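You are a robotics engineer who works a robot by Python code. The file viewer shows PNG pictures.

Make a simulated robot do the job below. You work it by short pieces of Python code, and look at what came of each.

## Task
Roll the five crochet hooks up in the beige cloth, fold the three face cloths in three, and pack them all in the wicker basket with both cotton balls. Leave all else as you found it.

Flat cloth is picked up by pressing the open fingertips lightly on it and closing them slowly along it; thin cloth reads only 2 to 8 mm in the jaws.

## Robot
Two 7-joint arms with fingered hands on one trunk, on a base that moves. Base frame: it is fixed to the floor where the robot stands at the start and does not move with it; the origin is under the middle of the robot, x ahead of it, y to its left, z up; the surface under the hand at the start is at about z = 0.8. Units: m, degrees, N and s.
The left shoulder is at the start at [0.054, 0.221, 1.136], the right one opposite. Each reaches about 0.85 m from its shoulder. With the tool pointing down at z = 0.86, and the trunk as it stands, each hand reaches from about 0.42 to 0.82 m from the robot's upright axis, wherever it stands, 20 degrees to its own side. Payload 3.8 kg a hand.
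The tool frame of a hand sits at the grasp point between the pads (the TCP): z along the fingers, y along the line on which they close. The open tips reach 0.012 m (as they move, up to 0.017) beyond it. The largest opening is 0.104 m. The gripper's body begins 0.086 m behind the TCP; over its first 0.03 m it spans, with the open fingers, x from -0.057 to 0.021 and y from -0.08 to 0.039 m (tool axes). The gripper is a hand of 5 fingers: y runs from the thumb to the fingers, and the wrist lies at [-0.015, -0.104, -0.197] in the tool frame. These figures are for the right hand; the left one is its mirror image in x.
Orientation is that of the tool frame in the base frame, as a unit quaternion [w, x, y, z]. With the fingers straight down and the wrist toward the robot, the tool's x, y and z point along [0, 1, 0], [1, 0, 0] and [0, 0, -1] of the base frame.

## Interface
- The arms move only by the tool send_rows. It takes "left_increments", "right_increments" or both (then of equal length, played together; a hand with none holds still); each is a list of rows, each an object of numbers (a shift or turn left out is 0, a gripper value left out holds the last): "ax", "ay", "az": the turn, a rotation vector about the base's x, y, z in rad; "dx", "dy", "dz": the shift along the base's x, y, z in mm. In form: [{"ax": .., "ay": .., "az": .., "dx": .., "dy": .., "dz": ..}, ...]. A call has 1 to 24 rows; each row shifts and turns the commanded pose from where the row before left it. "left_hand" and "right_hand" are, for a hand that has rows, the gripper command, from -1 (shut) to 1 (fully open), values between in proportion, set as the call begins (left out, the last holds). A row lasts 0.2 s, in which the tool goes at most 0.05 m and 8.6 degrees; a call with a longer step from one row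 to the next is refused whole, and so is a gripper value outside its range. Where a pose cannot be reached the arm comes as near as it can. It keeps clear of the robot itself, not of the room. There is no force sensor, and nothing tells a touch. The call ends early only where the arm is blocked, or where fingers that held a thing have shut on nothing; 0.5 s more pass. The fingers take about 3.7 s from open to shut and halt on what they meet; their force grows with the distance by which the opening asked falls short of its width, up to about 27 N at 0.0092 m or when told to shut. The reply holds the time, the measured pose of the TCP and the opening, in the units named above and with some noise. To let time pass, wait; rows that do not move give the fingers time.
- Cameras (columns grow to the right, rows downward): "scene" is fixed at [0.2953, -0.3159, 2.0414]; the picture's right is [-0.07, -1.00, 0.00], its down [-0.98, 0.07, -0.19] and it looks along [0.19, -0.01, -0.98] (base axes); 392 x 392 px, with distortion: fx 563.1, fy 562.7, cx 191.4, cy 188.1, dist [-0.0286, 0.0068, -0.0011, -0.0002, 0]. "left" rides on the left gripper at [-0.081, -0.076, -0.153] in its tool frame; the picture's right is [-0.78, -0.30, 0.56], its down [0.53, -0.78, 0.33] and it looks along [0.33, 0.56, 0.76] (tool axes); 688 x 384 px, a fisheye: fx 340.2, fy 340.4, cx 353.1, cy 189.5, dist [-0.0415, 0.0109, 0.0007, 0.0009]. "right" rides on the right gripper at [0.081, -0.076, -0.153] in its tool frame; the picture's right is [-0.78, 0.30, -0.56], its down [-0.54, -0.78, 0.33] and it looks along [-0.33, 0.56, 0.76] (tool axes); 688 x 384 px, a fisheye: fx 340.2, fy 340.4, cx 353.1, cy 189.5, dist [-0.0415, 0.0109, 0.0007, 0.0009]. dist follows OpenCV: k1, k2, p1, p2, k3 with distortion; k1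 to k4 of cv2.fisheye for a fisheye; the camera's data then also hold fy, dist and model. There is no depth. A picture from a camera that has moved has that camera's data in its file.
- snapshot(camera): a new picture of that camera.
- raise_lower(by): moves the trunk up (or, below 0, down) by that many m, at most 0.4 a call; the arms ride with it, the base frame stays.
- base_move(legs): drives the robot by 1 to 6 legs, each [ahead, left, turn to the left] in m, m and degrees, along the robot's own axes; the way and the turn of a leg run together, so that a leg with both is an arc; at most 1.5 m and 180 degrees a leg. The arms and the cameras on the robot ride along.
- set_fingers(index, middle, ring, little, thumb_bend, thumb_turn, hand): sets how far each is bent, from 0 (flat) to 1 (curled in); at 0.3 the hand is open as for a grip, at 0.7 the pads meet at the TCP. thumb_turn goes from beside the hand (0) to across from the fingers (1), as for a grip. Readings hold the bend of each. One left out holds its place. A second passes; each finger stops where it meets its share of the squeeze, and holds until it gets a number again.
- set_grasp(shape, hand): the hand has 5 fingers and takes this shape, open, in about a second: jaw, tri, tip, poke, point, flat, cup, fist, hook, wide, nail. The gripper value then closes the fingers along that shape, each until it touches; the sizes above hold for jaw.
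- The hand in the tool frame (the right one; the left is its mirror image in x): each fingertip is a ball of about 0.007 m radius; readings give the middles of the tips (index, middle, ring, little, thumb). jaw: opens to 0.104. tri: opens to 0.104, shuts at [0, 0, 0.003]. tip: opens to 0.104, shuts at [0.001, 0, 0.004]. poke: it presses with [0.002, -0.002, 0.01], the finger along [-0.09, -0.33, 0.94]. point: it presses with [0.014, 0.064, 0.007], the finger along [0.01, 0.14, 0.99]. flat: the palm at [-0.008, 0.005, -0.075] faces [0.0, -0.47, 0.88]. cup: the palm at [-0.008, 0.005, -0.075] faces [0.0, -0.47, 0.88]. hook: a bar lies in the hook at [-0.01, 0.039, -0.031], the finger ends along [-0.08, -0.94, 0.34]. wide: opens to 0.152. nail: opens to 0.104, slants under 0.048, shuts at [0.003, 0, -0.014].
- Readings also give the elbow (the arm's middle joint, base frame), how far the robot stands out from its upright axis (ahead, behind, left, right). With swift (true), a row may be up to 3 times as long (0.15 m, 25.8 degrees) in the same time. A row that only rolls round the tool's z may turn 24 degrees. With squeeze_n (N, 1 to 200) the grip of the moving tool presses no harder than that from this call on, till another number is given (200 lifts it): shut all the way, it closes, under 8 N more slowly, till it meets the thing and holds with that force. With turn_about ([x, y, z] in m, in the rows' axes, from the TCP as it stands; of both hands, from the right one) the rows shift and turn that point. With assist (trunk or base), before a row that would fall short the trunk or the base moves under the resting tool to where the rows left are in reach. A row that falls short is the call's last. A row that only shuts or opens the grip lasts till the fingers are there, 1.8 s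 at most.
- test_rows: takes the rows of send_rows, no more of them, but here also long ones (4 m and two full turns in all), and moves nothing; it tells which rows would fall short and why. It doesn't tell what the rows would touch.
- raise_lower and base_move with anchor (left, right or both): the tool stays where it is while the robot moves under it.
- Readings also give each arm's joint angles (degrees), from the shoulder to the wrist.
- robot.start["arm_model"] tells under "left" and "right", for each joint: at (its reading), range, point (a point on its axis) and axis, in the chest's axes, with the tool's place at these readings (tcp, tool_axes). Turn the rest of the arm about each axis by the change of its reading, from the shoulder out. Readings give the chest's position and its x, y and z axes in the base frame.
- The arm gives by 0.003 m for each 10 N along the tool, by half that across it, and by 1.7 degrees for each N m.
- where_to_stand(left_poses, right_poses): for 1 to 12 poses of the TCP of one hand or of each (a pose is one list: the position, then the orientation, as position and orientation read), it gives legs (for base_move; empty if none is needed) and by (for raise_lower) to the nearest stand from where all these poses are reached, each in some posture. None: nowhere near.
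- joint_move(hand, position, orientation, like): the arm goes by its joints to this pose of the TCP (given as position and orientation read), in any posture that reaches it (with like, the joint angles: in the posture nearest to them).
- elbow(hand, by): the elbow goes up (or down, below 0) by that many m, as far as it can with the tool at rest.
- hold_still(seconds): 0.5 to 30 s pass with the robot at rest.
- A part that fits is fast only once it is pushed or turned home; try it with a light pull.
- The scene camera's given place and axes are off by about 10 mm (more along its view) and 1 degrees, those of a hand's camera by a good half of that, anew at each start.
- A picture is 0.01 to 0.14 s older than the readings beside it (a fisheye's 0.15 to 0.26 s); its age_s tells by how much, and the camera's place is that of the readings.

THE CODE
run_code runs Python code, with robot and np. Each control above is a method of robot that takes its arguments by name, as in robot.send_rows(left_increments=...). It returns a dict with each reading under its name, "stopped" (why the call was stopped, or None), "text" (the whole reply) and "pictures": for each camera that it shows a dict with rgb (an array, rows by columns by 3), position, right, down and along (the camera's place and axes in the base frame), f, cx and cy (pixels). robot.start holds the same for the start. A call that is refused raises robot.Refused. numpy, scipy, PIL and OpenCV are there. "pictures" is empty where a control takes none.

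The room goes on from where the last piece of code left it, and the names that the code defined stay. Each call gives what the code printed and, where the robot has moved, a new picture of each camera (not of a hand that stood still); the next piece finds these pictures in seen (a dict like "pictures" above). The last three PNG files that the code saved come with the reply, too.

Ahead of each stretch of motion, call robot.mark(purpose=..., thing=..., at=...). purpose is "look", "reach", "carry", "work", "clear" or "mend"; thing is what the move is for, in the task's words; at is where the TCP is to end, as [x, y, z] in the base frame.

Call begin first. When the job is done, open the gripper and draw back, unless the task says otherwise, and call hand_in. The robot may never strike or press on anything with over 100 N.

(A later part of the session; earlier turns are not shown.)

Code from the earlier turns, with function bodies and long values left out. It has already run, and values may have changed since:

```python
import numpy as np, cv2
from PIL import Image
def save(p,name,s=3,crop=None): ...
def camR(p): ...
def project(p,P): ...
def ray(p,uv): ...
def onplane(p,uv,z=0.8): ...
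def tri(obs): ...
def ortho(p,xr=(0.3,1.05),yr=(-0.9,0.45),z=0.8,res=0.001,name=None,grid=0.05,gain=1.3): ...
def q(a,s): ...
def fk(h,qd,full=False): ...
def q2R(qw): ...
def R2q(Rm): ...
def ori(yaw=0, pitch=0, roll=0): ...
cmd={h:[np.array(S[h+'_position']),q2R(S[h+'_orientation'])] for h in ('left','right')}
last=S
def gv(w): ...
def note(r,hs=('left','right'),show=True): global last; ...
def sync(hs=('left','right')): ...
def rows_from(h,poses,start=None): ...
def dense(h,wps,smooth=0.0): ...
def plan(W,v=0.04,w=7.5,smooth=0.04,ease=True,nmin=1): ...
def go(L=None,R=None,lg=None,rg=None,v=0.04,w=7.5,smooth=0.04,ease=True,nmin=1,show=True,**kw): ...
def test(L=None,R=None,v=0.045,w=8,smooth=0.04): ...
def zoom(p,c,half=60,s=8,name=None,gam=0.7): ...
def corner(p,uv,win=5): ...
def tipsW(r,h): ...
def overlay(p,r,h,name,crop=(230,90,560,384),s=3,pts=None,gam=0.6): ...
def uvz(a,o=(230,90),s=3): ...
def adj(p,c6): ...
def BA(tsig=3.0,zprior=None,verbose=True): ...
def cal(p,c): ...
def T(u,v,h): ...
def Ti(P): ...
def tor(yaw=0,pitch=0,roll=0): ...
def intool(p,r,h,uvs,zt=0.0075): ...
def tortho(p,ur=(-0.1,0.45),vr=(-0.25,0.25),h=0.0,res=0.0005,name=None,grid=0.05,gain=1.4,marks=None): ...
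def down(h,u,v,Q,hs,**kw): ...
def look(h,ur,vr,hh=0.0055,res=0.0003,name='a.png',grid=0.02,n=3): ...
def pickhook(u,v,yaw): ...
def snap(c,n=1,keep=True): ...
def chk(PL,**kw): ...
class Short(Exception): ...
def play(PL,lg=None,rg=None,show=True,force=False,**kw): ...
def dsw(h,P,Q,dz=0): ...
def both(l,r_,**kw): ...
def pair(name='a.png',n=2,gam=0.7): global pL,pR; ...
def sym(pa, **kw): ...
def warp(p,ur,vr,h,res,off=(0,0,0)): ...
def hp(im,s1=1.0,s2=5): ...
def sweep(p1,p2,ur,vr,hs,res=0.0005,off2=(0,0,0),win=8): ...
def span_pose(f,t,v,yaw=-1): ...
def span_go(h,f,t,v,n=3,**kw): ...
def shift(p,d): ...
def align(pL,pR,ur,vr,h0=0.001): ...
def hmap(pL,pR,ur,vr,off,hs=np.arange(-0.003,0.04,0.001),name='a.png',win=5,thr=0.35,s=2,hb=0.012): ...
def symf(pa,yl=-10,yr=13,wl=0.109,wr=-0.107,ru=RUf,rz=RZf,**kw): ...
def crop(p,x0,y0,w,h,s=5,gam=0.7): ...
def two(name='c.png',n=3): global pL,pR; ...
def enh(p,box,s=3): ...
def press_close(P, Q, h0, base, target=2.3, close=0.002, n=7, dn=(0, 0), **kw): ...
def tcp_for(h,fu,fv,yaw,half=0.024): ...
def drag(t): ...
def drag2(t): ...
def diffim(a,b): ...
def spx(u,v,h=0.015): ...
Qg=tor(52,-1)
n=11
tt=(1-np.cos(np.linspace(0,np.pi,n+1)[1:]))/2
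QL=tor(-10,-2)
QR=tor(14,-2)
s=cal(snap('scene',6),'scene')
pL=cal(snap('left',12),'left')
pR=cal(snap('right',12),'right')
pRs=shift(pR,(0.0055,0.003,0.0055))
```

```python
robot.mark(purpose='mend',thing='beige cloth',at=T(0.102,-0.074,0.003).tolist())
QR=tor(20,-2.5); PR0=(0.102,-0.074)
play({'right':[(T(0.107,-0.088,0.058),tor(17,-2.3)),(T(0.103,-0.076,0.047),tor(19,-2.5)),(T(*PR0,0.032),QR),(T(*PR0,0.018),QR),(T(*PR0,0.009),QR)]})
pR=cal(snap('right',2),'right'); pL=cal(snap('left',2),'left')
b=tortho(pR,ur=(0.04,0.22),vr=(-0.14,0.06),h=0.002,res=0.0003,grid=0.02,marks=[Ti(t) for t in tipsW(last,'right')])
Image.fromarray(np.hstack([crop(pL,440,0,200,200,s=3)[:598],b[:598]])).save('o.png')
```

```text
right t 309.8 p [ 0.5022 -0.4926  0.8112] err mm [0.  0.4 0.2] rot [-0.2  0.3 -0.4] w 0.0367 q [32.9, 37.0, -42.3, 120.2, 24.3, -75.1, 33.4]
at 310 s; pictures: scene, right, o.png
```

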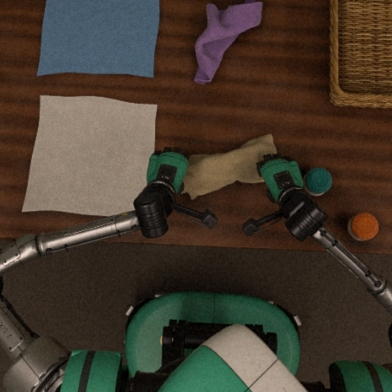

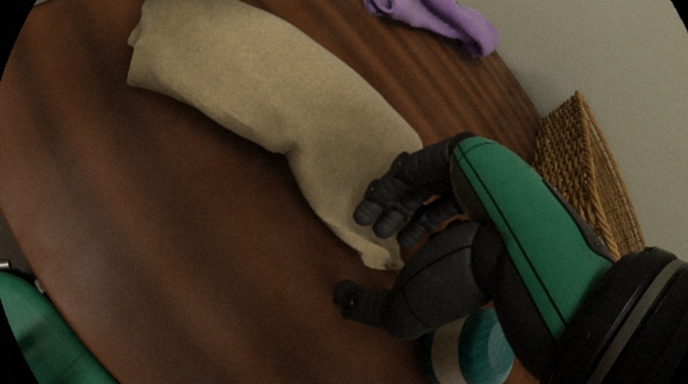

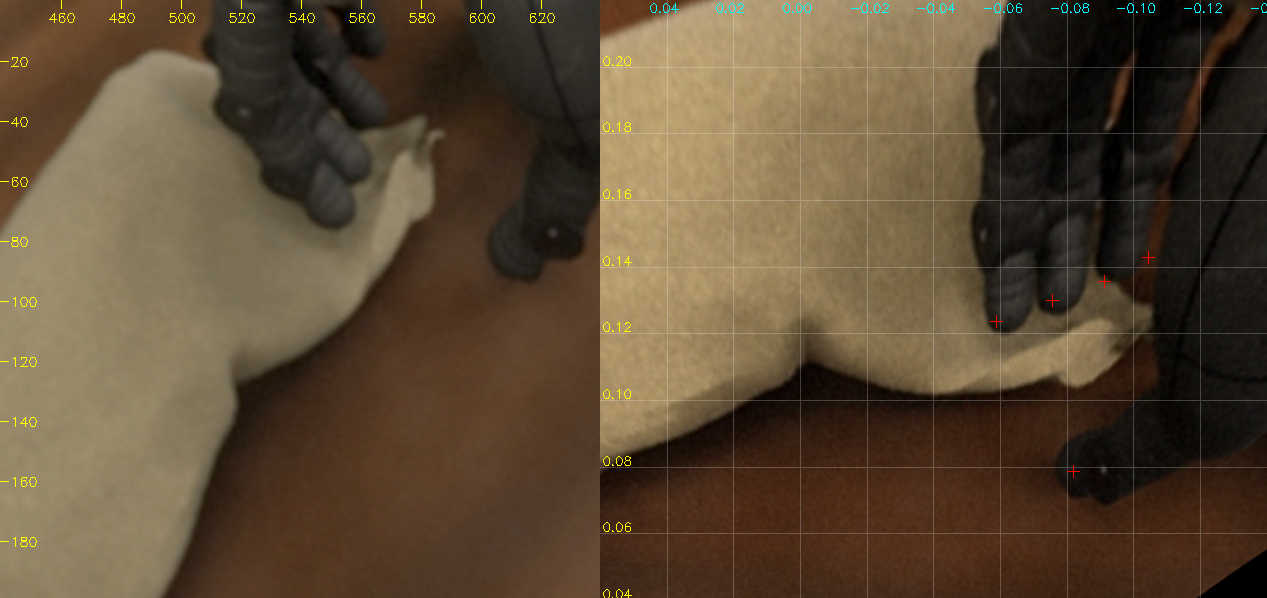

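```python
press_close({'right':PR0},{'right':QR},{'right':0.003},{'right':0.3},target=2.2,n=9,dn=(0,-0.004))
pr=Ti(cmd['right'][0])
QL=tor(22,-2.5); QR=tor(40,-3)
go(L=[(T(0.075,0.095,0.062),tor(6,-2)),(T(0.056,0.068,0.045),QL)],R=[(T(pr[0]-0.004,pr[1]-0.003,0.016),tor(24,-2.5)),(T(0.078,-0.100,0.018),QR)],v=0.015,smooth=0.01)
print(last['right_fingertips'])
pR=cal(snap('right',3),'right'); pL=cal(snap('left',3),'left')
a=tortho(pL,ur=(0.0,0.18),vr=(-0.04,0.16),h=0.012,res=0.0003,grid=0.02,marks=[Ti(t) for t in tipsW(last,'left')])
Image.fromarray(np.hstack([a[:598],crop(pR,60,0,400,299,s=2)])).save('o.png')
```

```text
press {'right': np.float64(1.7)} {'right': 0.003}
right t 314.2 p [ 0.4996 -0.4937  0.8079] err mm [1.3 0.2 3.4] rot [-0.2 -0.2  0. ] w 0.0 q [32.0, 37.7, -42.2, 120.6, 24.1, -73.9, 33.1]
right [[0.0073, 0.001, 0.0044], [-0.0092, 0.0008, 0.0044], [-0.0284, 0.0002, 0.0001], [-0.0429, 0.0022, -0.0121], [0.0, -0.004, 0.0042]]
left t 316.1 p [ 0.4766 -0.3474  0.8475] err mm [ 1.  -1.3  0.5] rot [-0.   0.2  0.2] w 0.0351 q [75.8, 32.9, -86.8, 123.6, 31.2, -105.8, 105.6]
right t 316.1 p [ 0.4748 -0.5149  0.8202] err mm [-0.1  0.6  0.2] rot [-0.2  0.1 -0.1] w 0.0 q [31.2, 49.1, -38.0, 123.3, 46.2, -63.8, 11.3]
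[[0.007, 0.0053, 0.0049], [-0.0107, 0.0016, 0.0033], [-0.028, 0.0019, -0.0005], [-0.0423, 0.0041, -0.0121], [0.0005, -0.0044, 0.0027]]
at 316 s; pictures: scene, right, left, o.png
```

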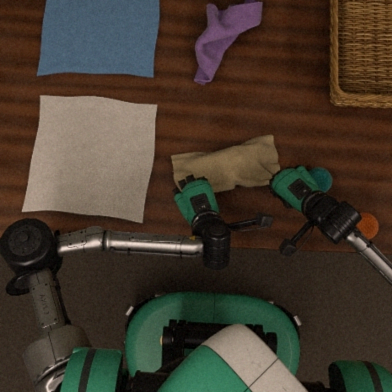

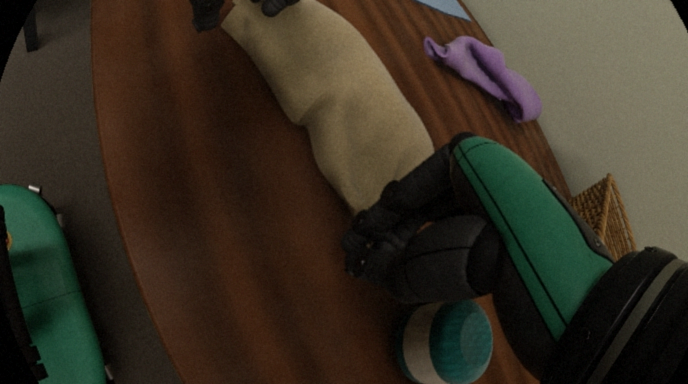

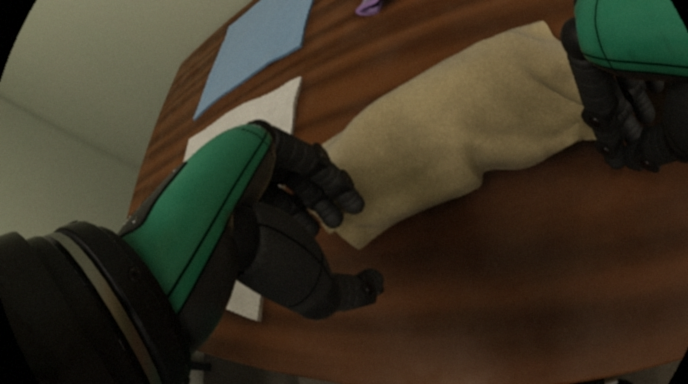

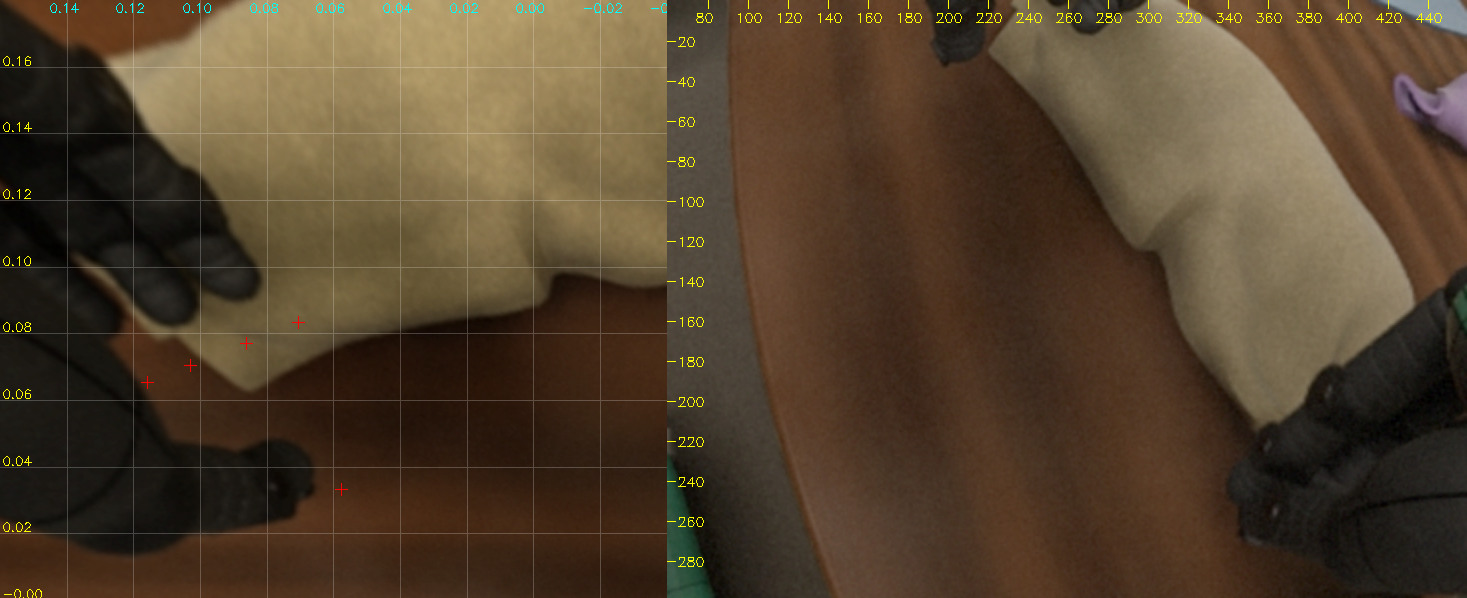

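```python
pR=cal(snap('right',6),'right'); pL=cal(snap('left',6),'left')
Image.fromarray(np.hstack([crop(pL,520,60,160,130,s=5,gam=0.5),crop(pR,290,160,160,130,s=5,gam=0.5)])).save('c.png')
s=cal(snap('scene',6),'scene'); b=tortho(s,ur=(0.02,0.28),vr=(-0.2,0.2),h=0.012,res=0.0004,grid=0.02,name='s.png')
```

```text
at 317 s; pictures: c.png, s.png
```

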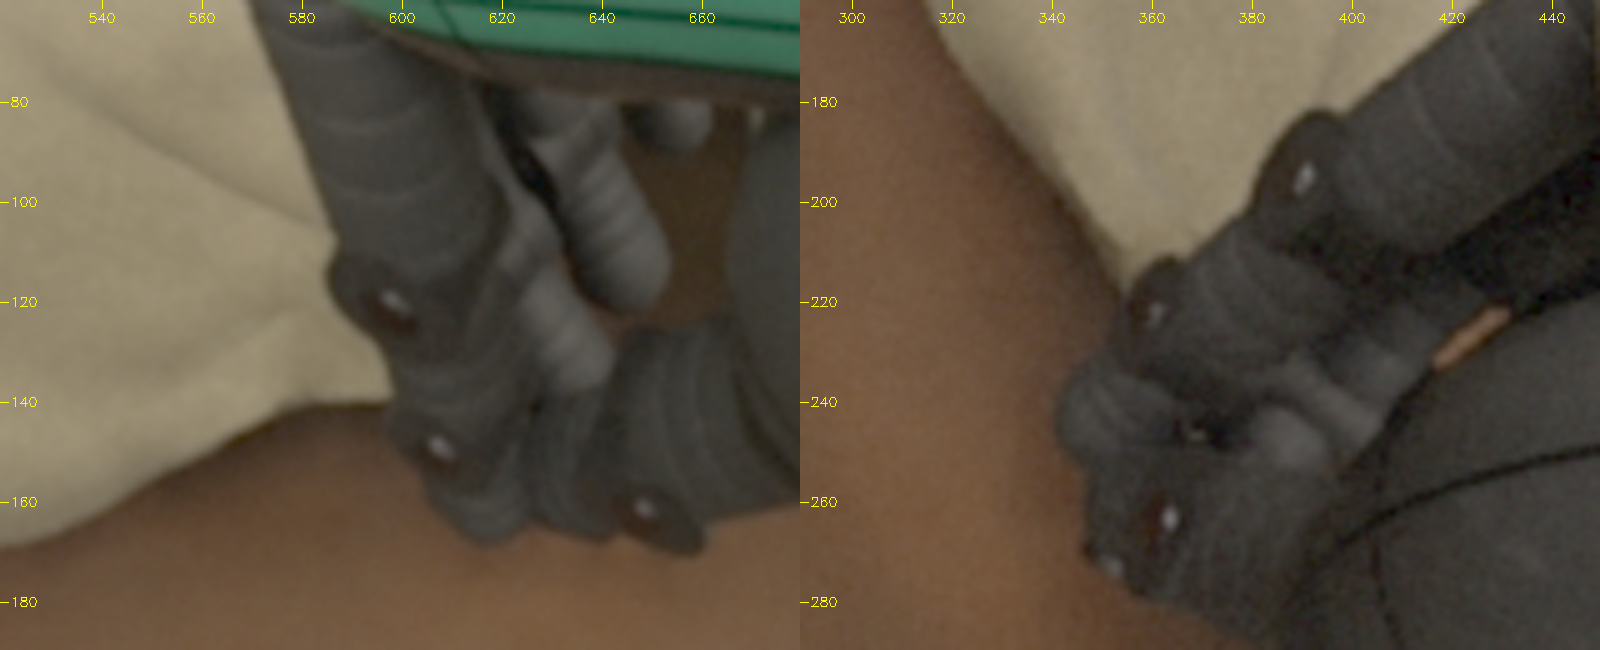

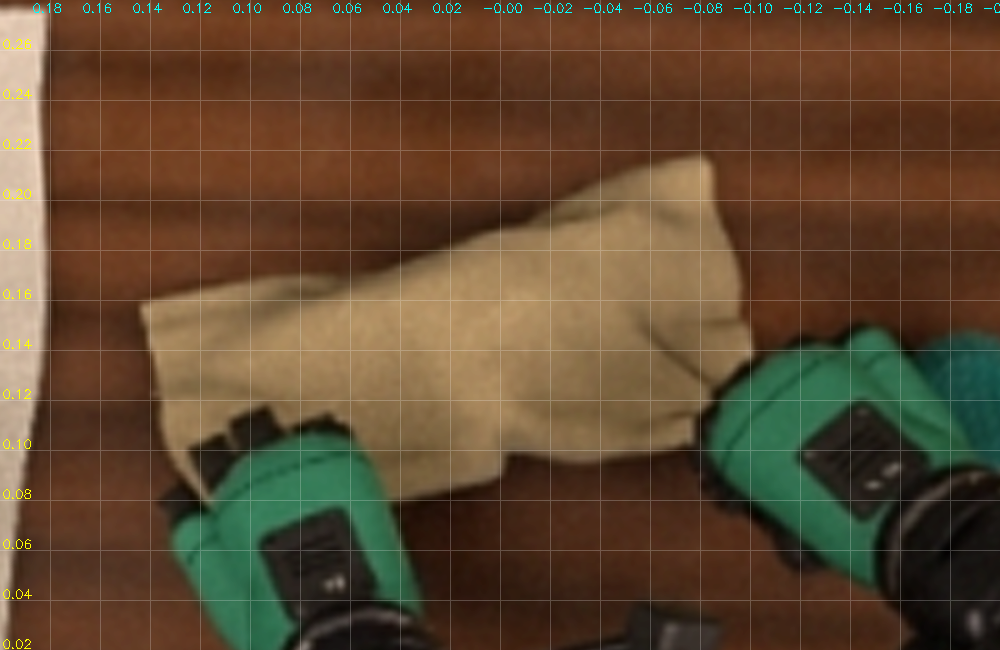

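```python
robot.mark(purpose='mend',thing='beige cloth',at=T(0.09,-0.066,0.004).tolist())
FL=np.array([0.082,0.077]); FR=np.array([0.113,-0.056])
pl=tcp_for('left',*FL,-14); pr=tcp_for('right',*FR,26); print(pl,pr)
QL=tor(-14,1,4); QR=tor(26,1)
go(L=[(T(0.056,0.077,0.05),tor(2,0,2)),(T(*pl,0.043),QL)],R=[(T(0.072,-0.098,0.045),tor(36,-1)),(T(*pr,0.045),QR)],rg=gv(0.034),v=0.02,nmin=7,smooth=0.015)
pR=cal(snap('right',3),'right'); pL=cal(snap('left',3),'left')
a=tortho(pL,ur=(0.02,0.20),vr=(-0.04,0.16),h=0.02,res=0.0003,grid=0.02,marks=[Ti(t) for t in tipsW(last,'left')])
b=tortho(pR,ur=(0.02,0.20),vr=(-0.13,0.07),h=0.012,res=0.0003,grid=0.02,marks=[Ti(t) for t in tipsW(last,'right')])
Image.fromarray(np.hstack([a[:598],b[:598]])).save('o.png')
```

```text
[0.0581081  0.08038039] [ 0.09033302 -0.06427392]
left t 318.8 p [ 0.48   -0.3349  0.845 ] err mm [ 0.6 -0.8 -0. ] rot [ 0.6 -0.   0. ] w 0.0351 q [79.8, 46.3, -89.0, 128.1, 36.7, -79.3, 70.7]
right t 318.8 p [ 0.4921 -0.481   0.8477] err mm [0.2 0.8 0.7] rot [ 0.1  0.1 -0.2] w 0.0354 q [39.6, 37.2, -42.8, 122.0, 34.2, -81.2, 29.3]
at 319 s; pictures: scene, right, left, o.png
```

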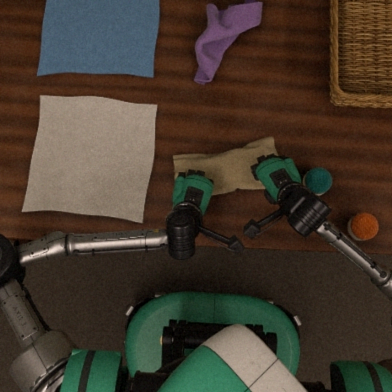

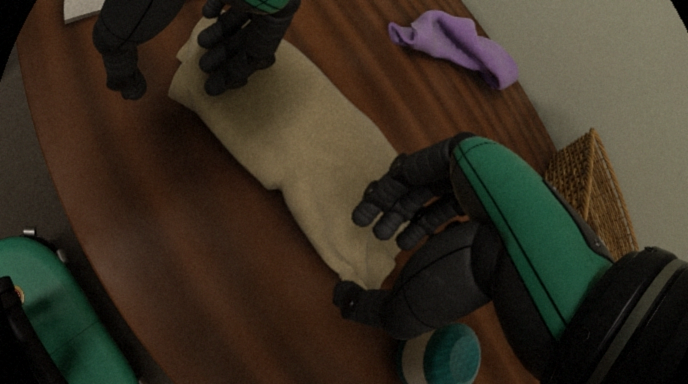

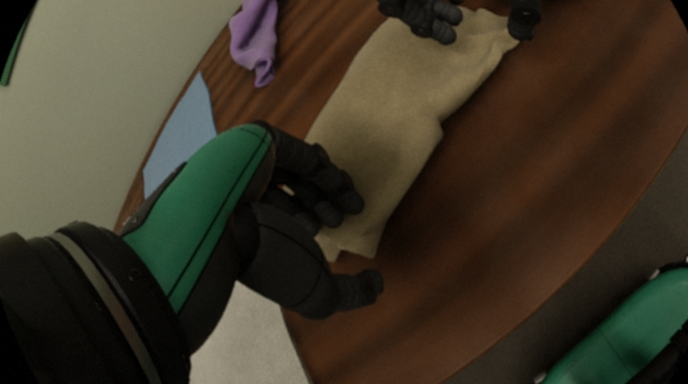

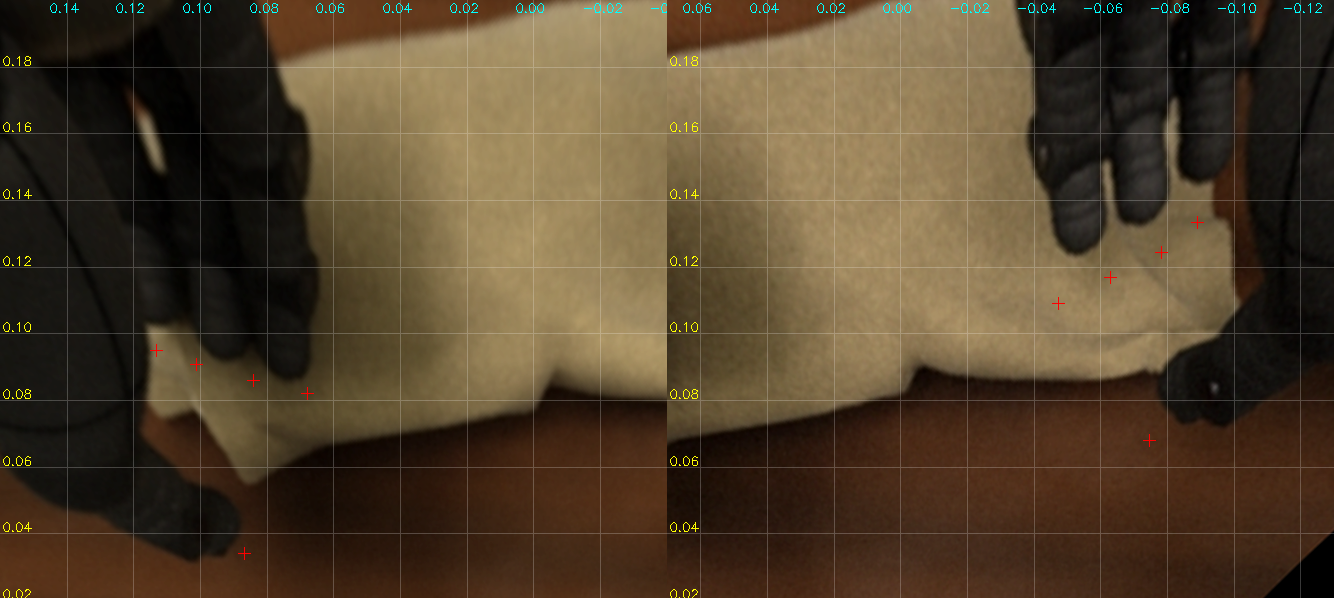

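```python
FL=np.array([0.073,0.073]); FR=np.array([0.108,-0.056])
pl=tcp_for('left',*FL,-14); pr=tcp_for('right',*FR,26)
both([((*pl,h),QL) for h in (0.036,0.024,0.015,0.011)],[((*pr,h),QR) for h in (0.033,0.019,0.009,0.0045)])
for h in ('left','right'): print([Ti(t).round(4).tolist() for t in tipsW(last,h)])
eL=(last['left_position'][2]-cmd['left'][0][2])*1000; eR=(last['right_position'][2]-cmd['right'][0][2])*1000
pair('pair.png')
```

```text
left t 320.1 p [ 0.4715 -0.3379  0.8157] err mm [ 1.6 -1.   2.7] rot [ 0.3 -0.4  0.2] w 0.0351 q [76.1, 45.4, -91.3, 127.3, 30.9, -78.0, 73.0]
right t 320.1 p [ 0.4867 -0.4802  0.8075] err mm [-0.3  0.9  1. ] rot [-0. -0. -0.] w 0.0354 q [35.2, 37.9, -44.8, 120.2, 30.1, -75.5, 29.2]
[[0.0732, 0.0638, 0.0085], [0.0779, 0.0799, 0.0095], [0.0825, 0.0969, 0.0152], [0.0866, 0.1091, 0.0283], [0.0258, 0.0825, 0.0111]]
[[0.1036, -0.0474, 0.0003], [0.1113, -0.0628, 0.0004], [0.1188, -0.0783, 0.0058], [0.1278, -0.0889, 0.017], [0.0625, -0.0747, 0.0039]]
at 320 s; pictures: scene, right, left, pair.png
```

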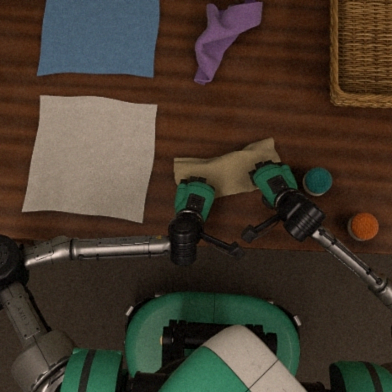

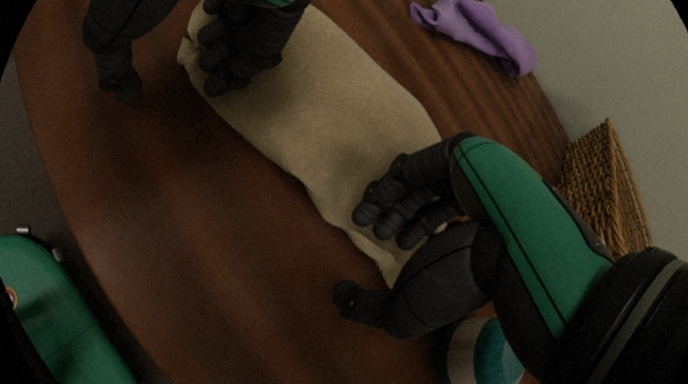

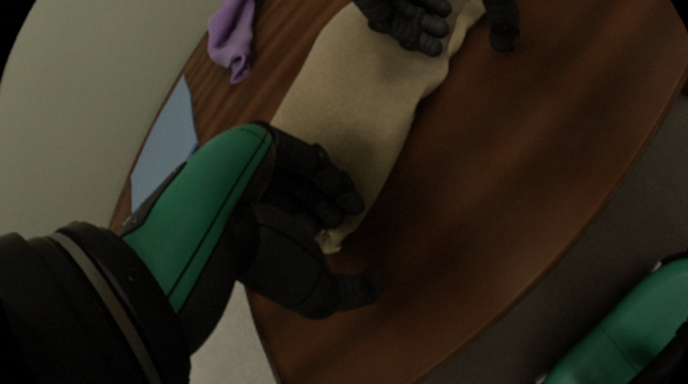

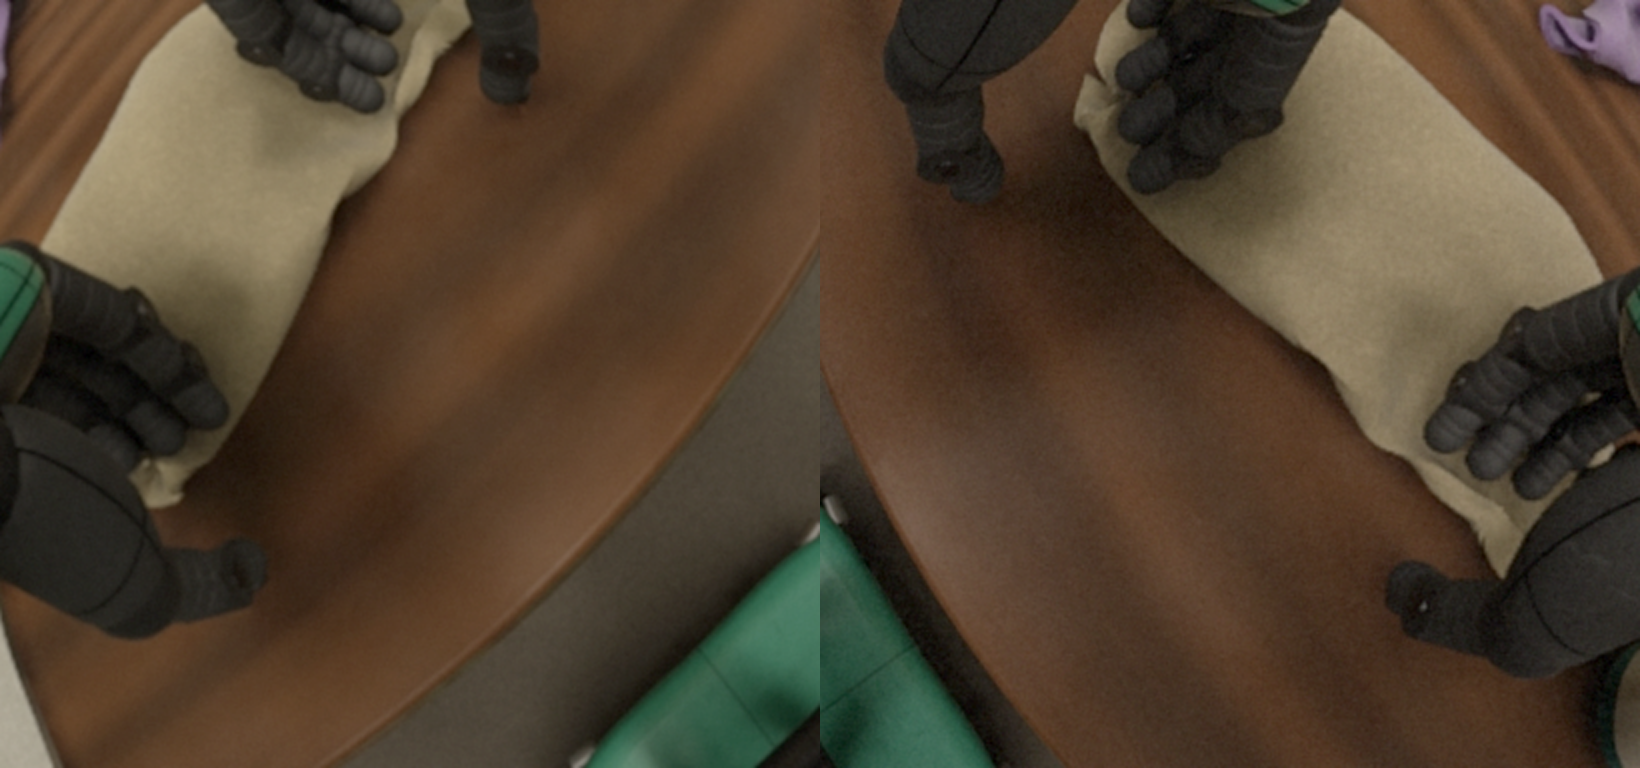

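```python
pair('a.png')
ps=cal(snap('scene',4),'scene')
tortho(ps,(-0.1,0.7),(-0.6,0.55),0.0,0.001,'b.png',0.1)
tortho(ps,(-0.05,0.3),(-0.2,0.22),0.0,0.0005,'c.png',0.05)
```

```text
at 320 s; pictures: a.png, b.png, c.png
```

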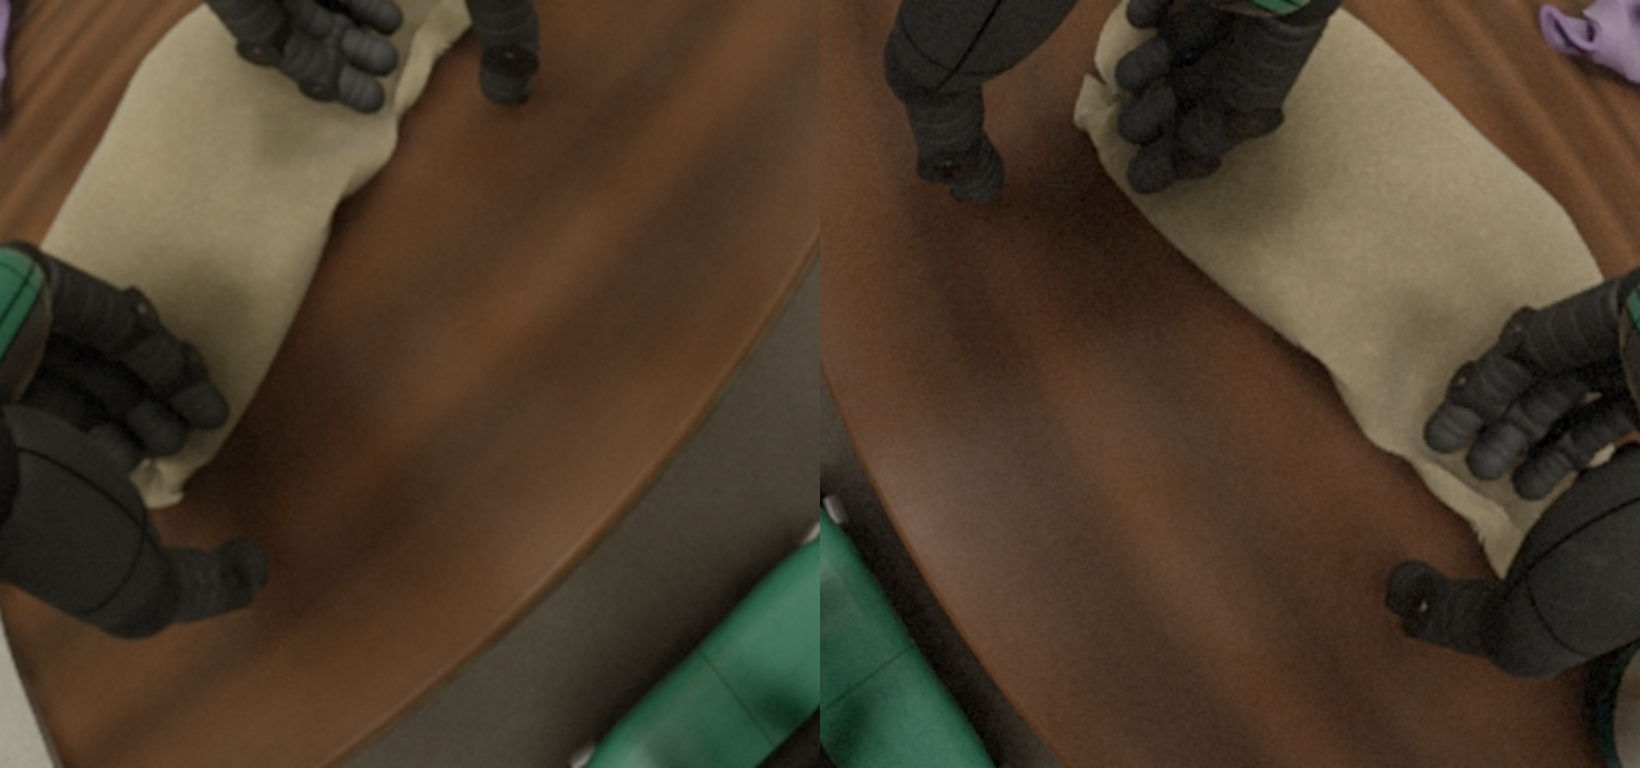

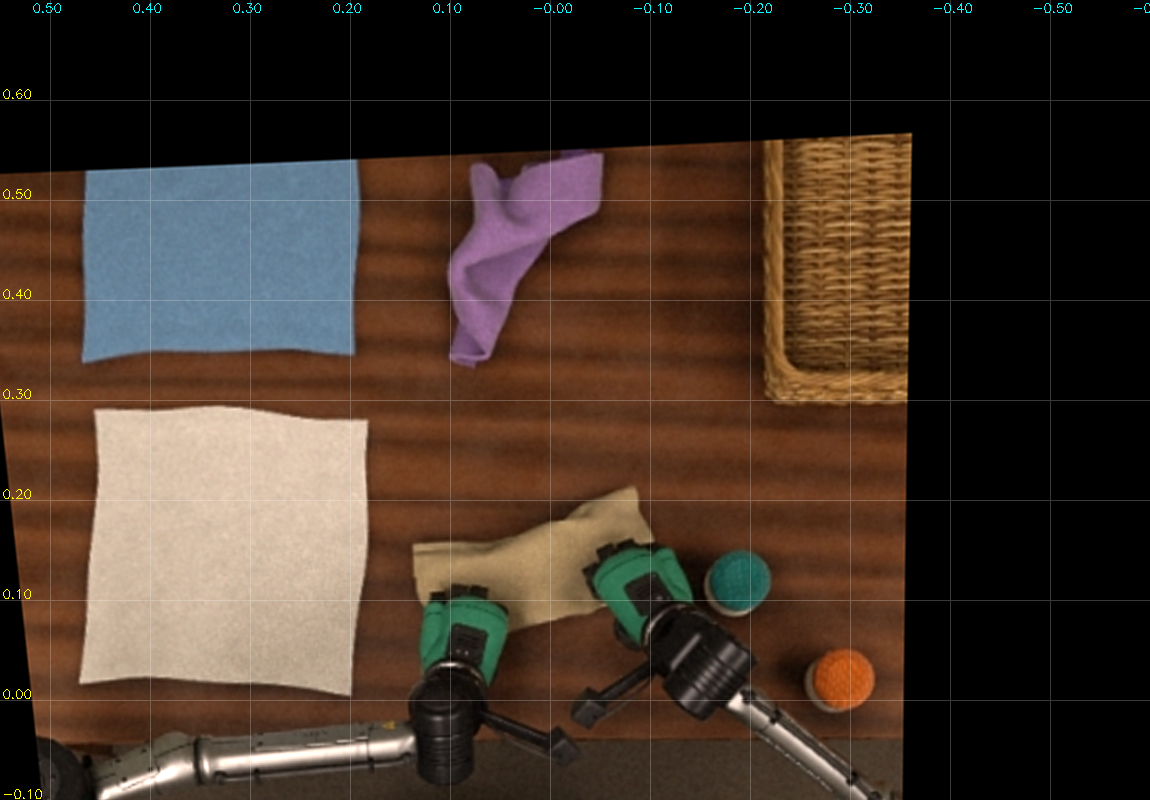

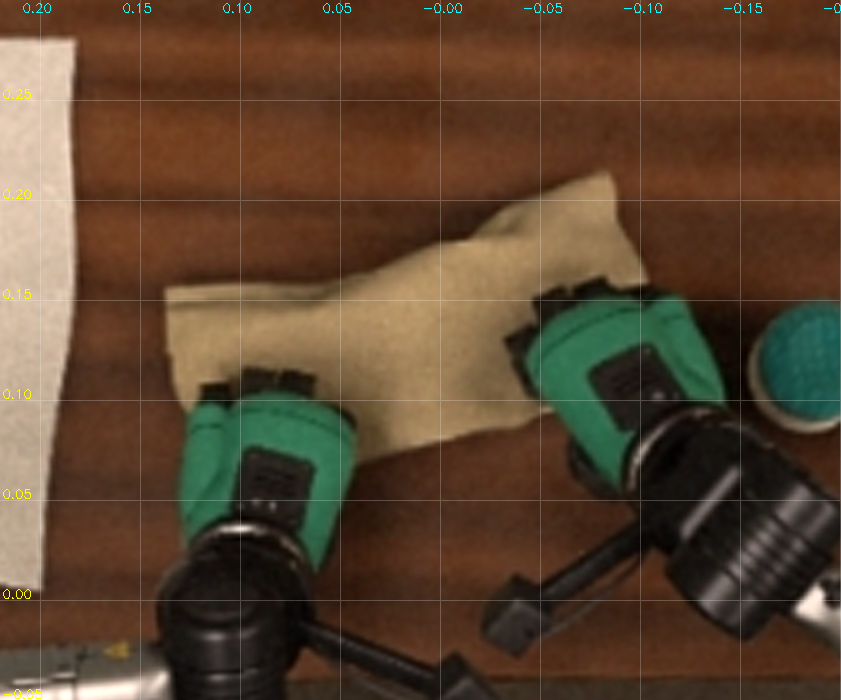

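```python
print(pl,pr)
a=np.radians(11); nrm=np.array([np.cos(a),np.sin(a)]); ax=np.array([-np.sin(a),np.cos(a)])
dl=-0.05*nrm+0.013*ax; dr=-0.05*nrm-0.013*ax
robot.mark(purpose='work',thing='beige cloth',at=list(T(*(pl+dl),0.011)))
ts=[0,0.1,0.25,0.42,0.6,0.78,0.92,1]
both([((*(pl+dl*t),0.0113),QL) for t in ts],[((*(pr+dr*t),0.0035+0.0008*t),QR) for t in ts])
pl=pl+dl; pr=pr+dr
pair('a.png')
ps=cal(snap('scene',4),'scene')
tortho(ps,(-0.05,0.3),(-0.2,0.22),0.0,0.0005,'c.png',0.05);
```

```text
[0.0491081  0.07638039] [ 0.08533302 -0.06427392]
left t 322.2 p [ 0.4207 -0.328   0.8148] err mm [ 1.5 -1.2  1.5] rot [ 0.2 -0.   0.1] w 0.0359 q [74.1, 47.9, -93.8, 136.4, 26.6, -82.7, 78.0]
right t 322.2 p [ 0.4377 -0.4954  0.8076] err mm [-0.1  1.6  1.3] rot [ 0.3 -0.1  0.1] w 0.0351 q [27.7, 46.2, -42.2, 130.6, 29.6, -74.1, 32.4]
at 323 s; pictures: scene, right, left, a.png, c.png
```

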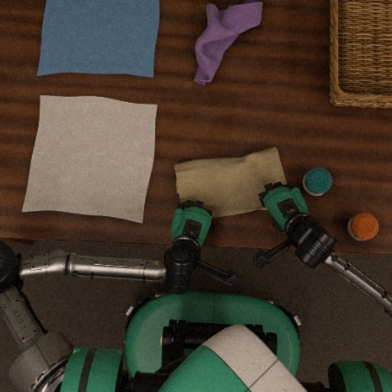

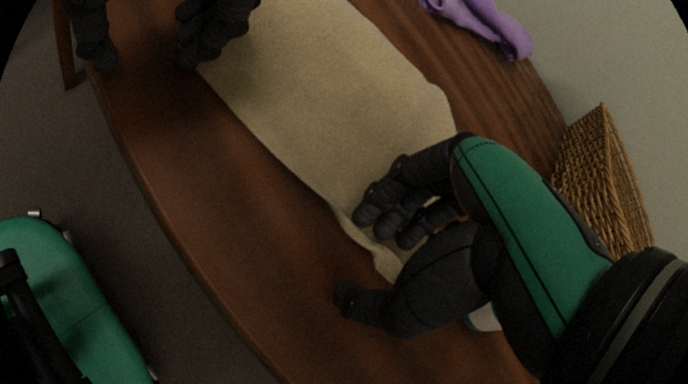

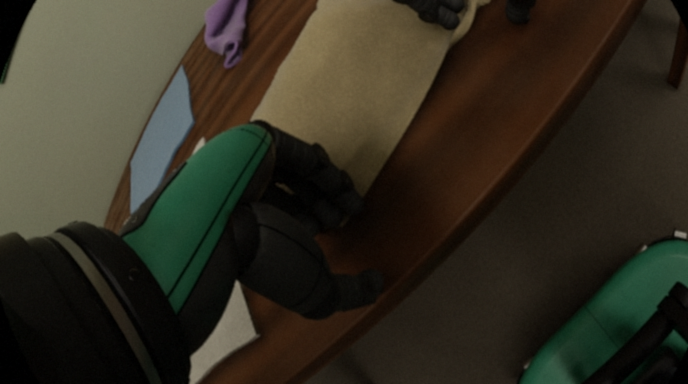

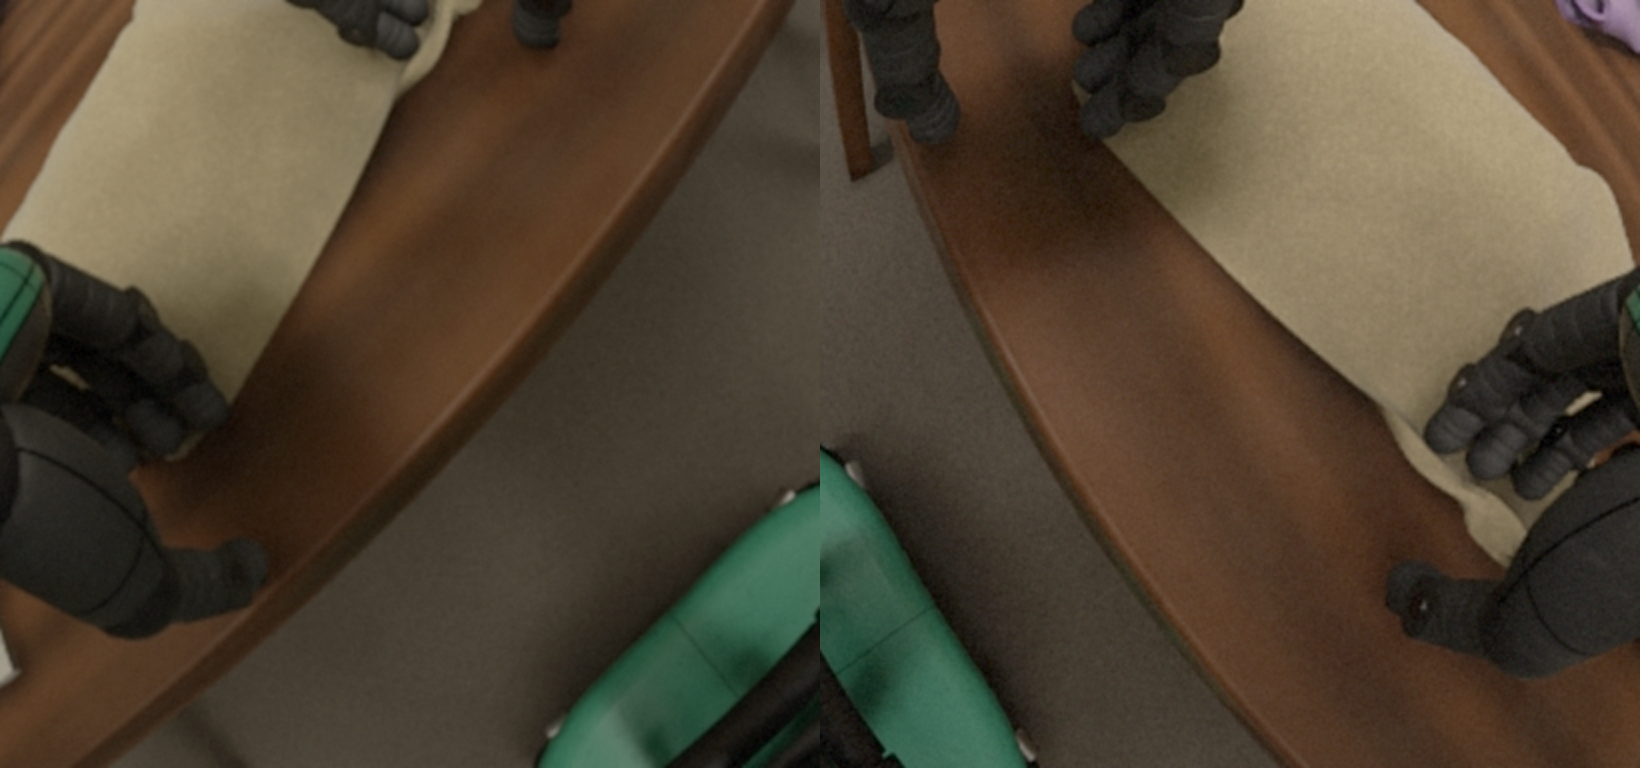

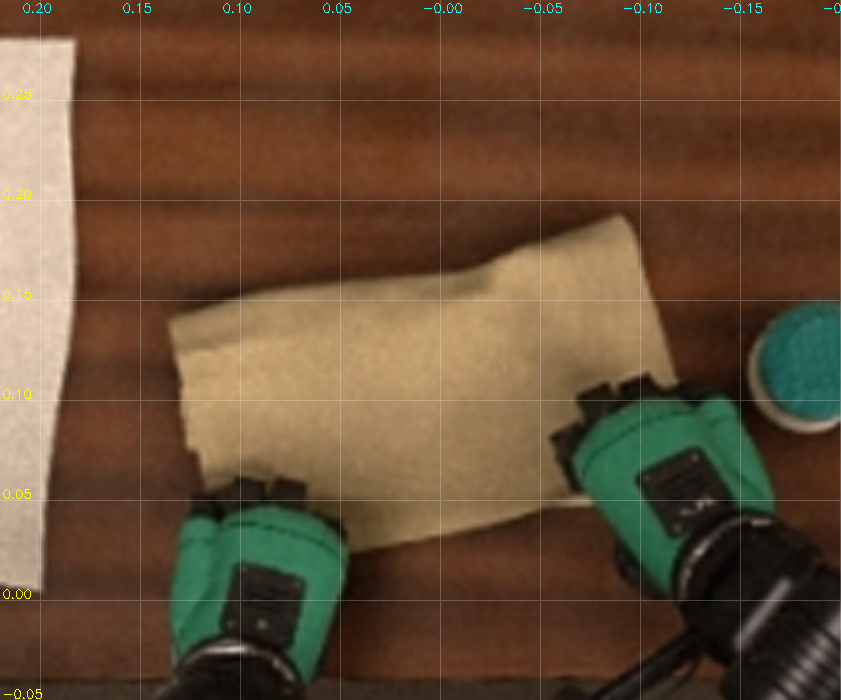

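```python
pL=cal(snap('left',6),'left'); pR=cal(snap('right',6),'right'); ps=cal(snap('scene',10),'scene')
def stretch(im,lo=2,hi=99.5,mask=None):
    g=cv2.GaussianBlur(cv2.cvtColor(im,cv2.COLOR_RGB2GRAY).astype(np.float32),(0,0),1.5)
    a,b=lo,hi
    return np.clip((g-a)/(b-a)*255,0,255).astype(np.uint8)
i1=tortho(ps,(-0.02,0.24),(-0.17,0.18),0.015,0.0004,None,0.05,gain=1.0)
i2=tortho(pL,(-0.02,0.24),(-0.17,0.18),0.015,0.0004,None,0.05,gain=1.0)
i3=tortho(pR,(-0.02,0.24),(-0.17,0.18),0.015,0.0004,None,0.05,gain=1.0)
Image.fromarray(stretch(i1,70,145)).save('a.png')
Image.fromarray(np.hstack([stretch(i2,40,125),stretch(i3,40,125)])).save('b.png')
```

```text
at 323 s; pictures: a.png, b.png
```

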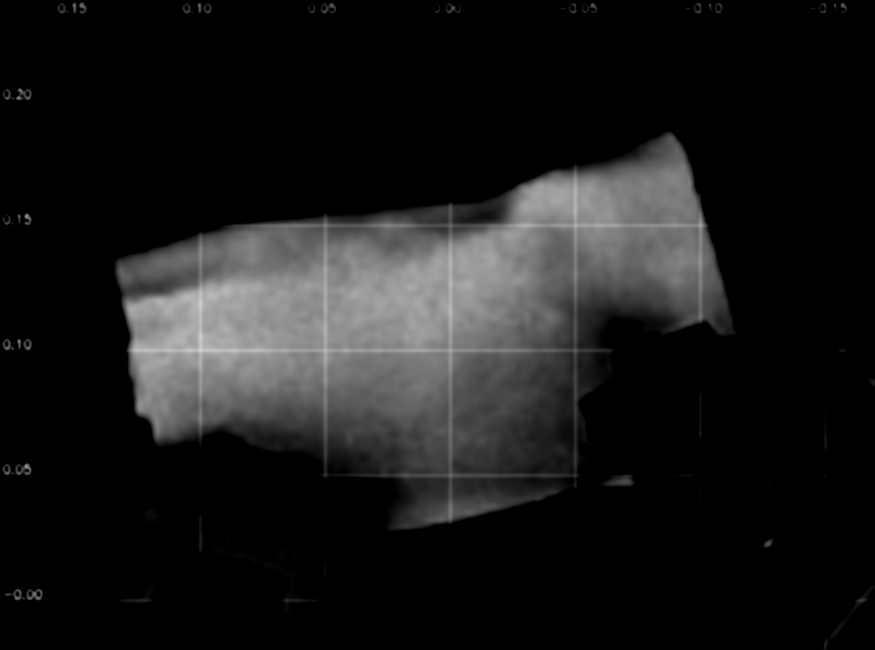

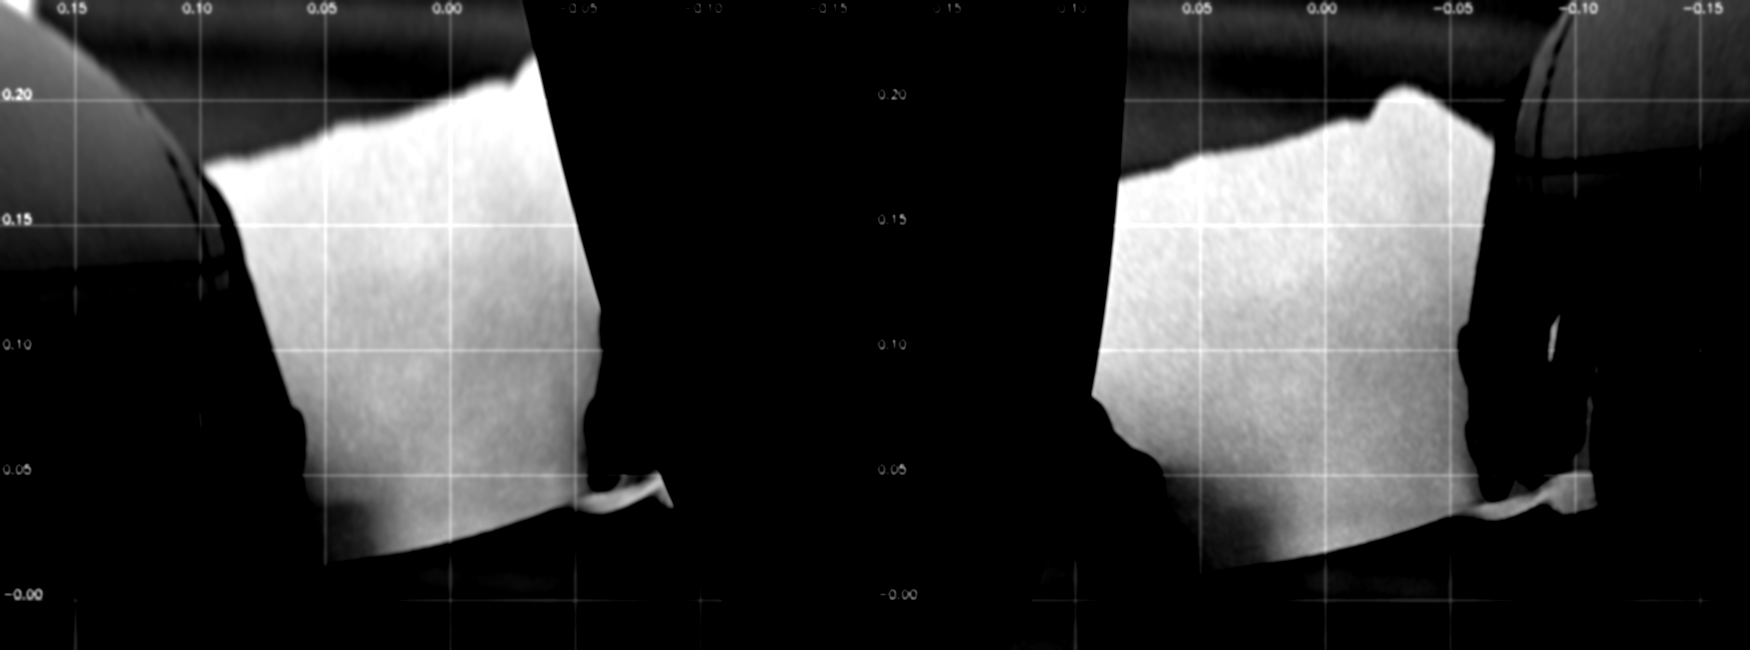

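```python
robot.mark(purpose='mend',thing='beige cloth',at=list(T(0.04,0.08,0.04)))
QL2=tor(-20,-1,4); QR2=tor(35,-1,-3)
go(L=[(T(*pl,0.03),QL),(T(0.036,0.088,0.045),QL2)],R=[(T(*pr,0.024),QR),(T(0.075,-0.09,0.04),QR2)],lg=gv(0.036),rg=gv(0.036),v=0.02,smooth=0.015)
pair('a.png')
ps=cal(snap('scene',4),'scene')
i2=tortho(pL,(-0.04,0.22),(-0.17,0.18),0.004,0.0004,None,0.05,gain=1.6,marks=[Ti(x)[:2] for x in tipsW(last,'left')])
i3=tortho(shift(pR,(0.0055,0.003,0.0055)),(-0.04,0.22),(-0.17,0.18),0.004,0.0004,None,0.05,gain=1.6,marks=[Ti(x+np.array([0.0055,0.003,0]))[:2] for x in tipsW(last,'right')])
Image.fromarray(np.hstack([i2,i3])).save('b.png')
```

```text
left t 323.9 p [ 0.4593 -0.325   0.8472] err mm [ 0.8 -1.4  0.2] rot [0.4 0.  0.3] w 0.0348 q [79.7, 52.0, -90.7, 134.5, 34.0, -75.0, 68.0]
right t 323.9 p [ 0.4731 -0.5052  0.8422] err mm [-0.2  0.   0.2] rot [0.1 0.3 0.1] w 0.0367 q [35.5, 45.8, -40.4, 126.5, 39.7, -73.5, 19.7]
at 324 s; pictures: scene, right, left, a.png, b.png
```

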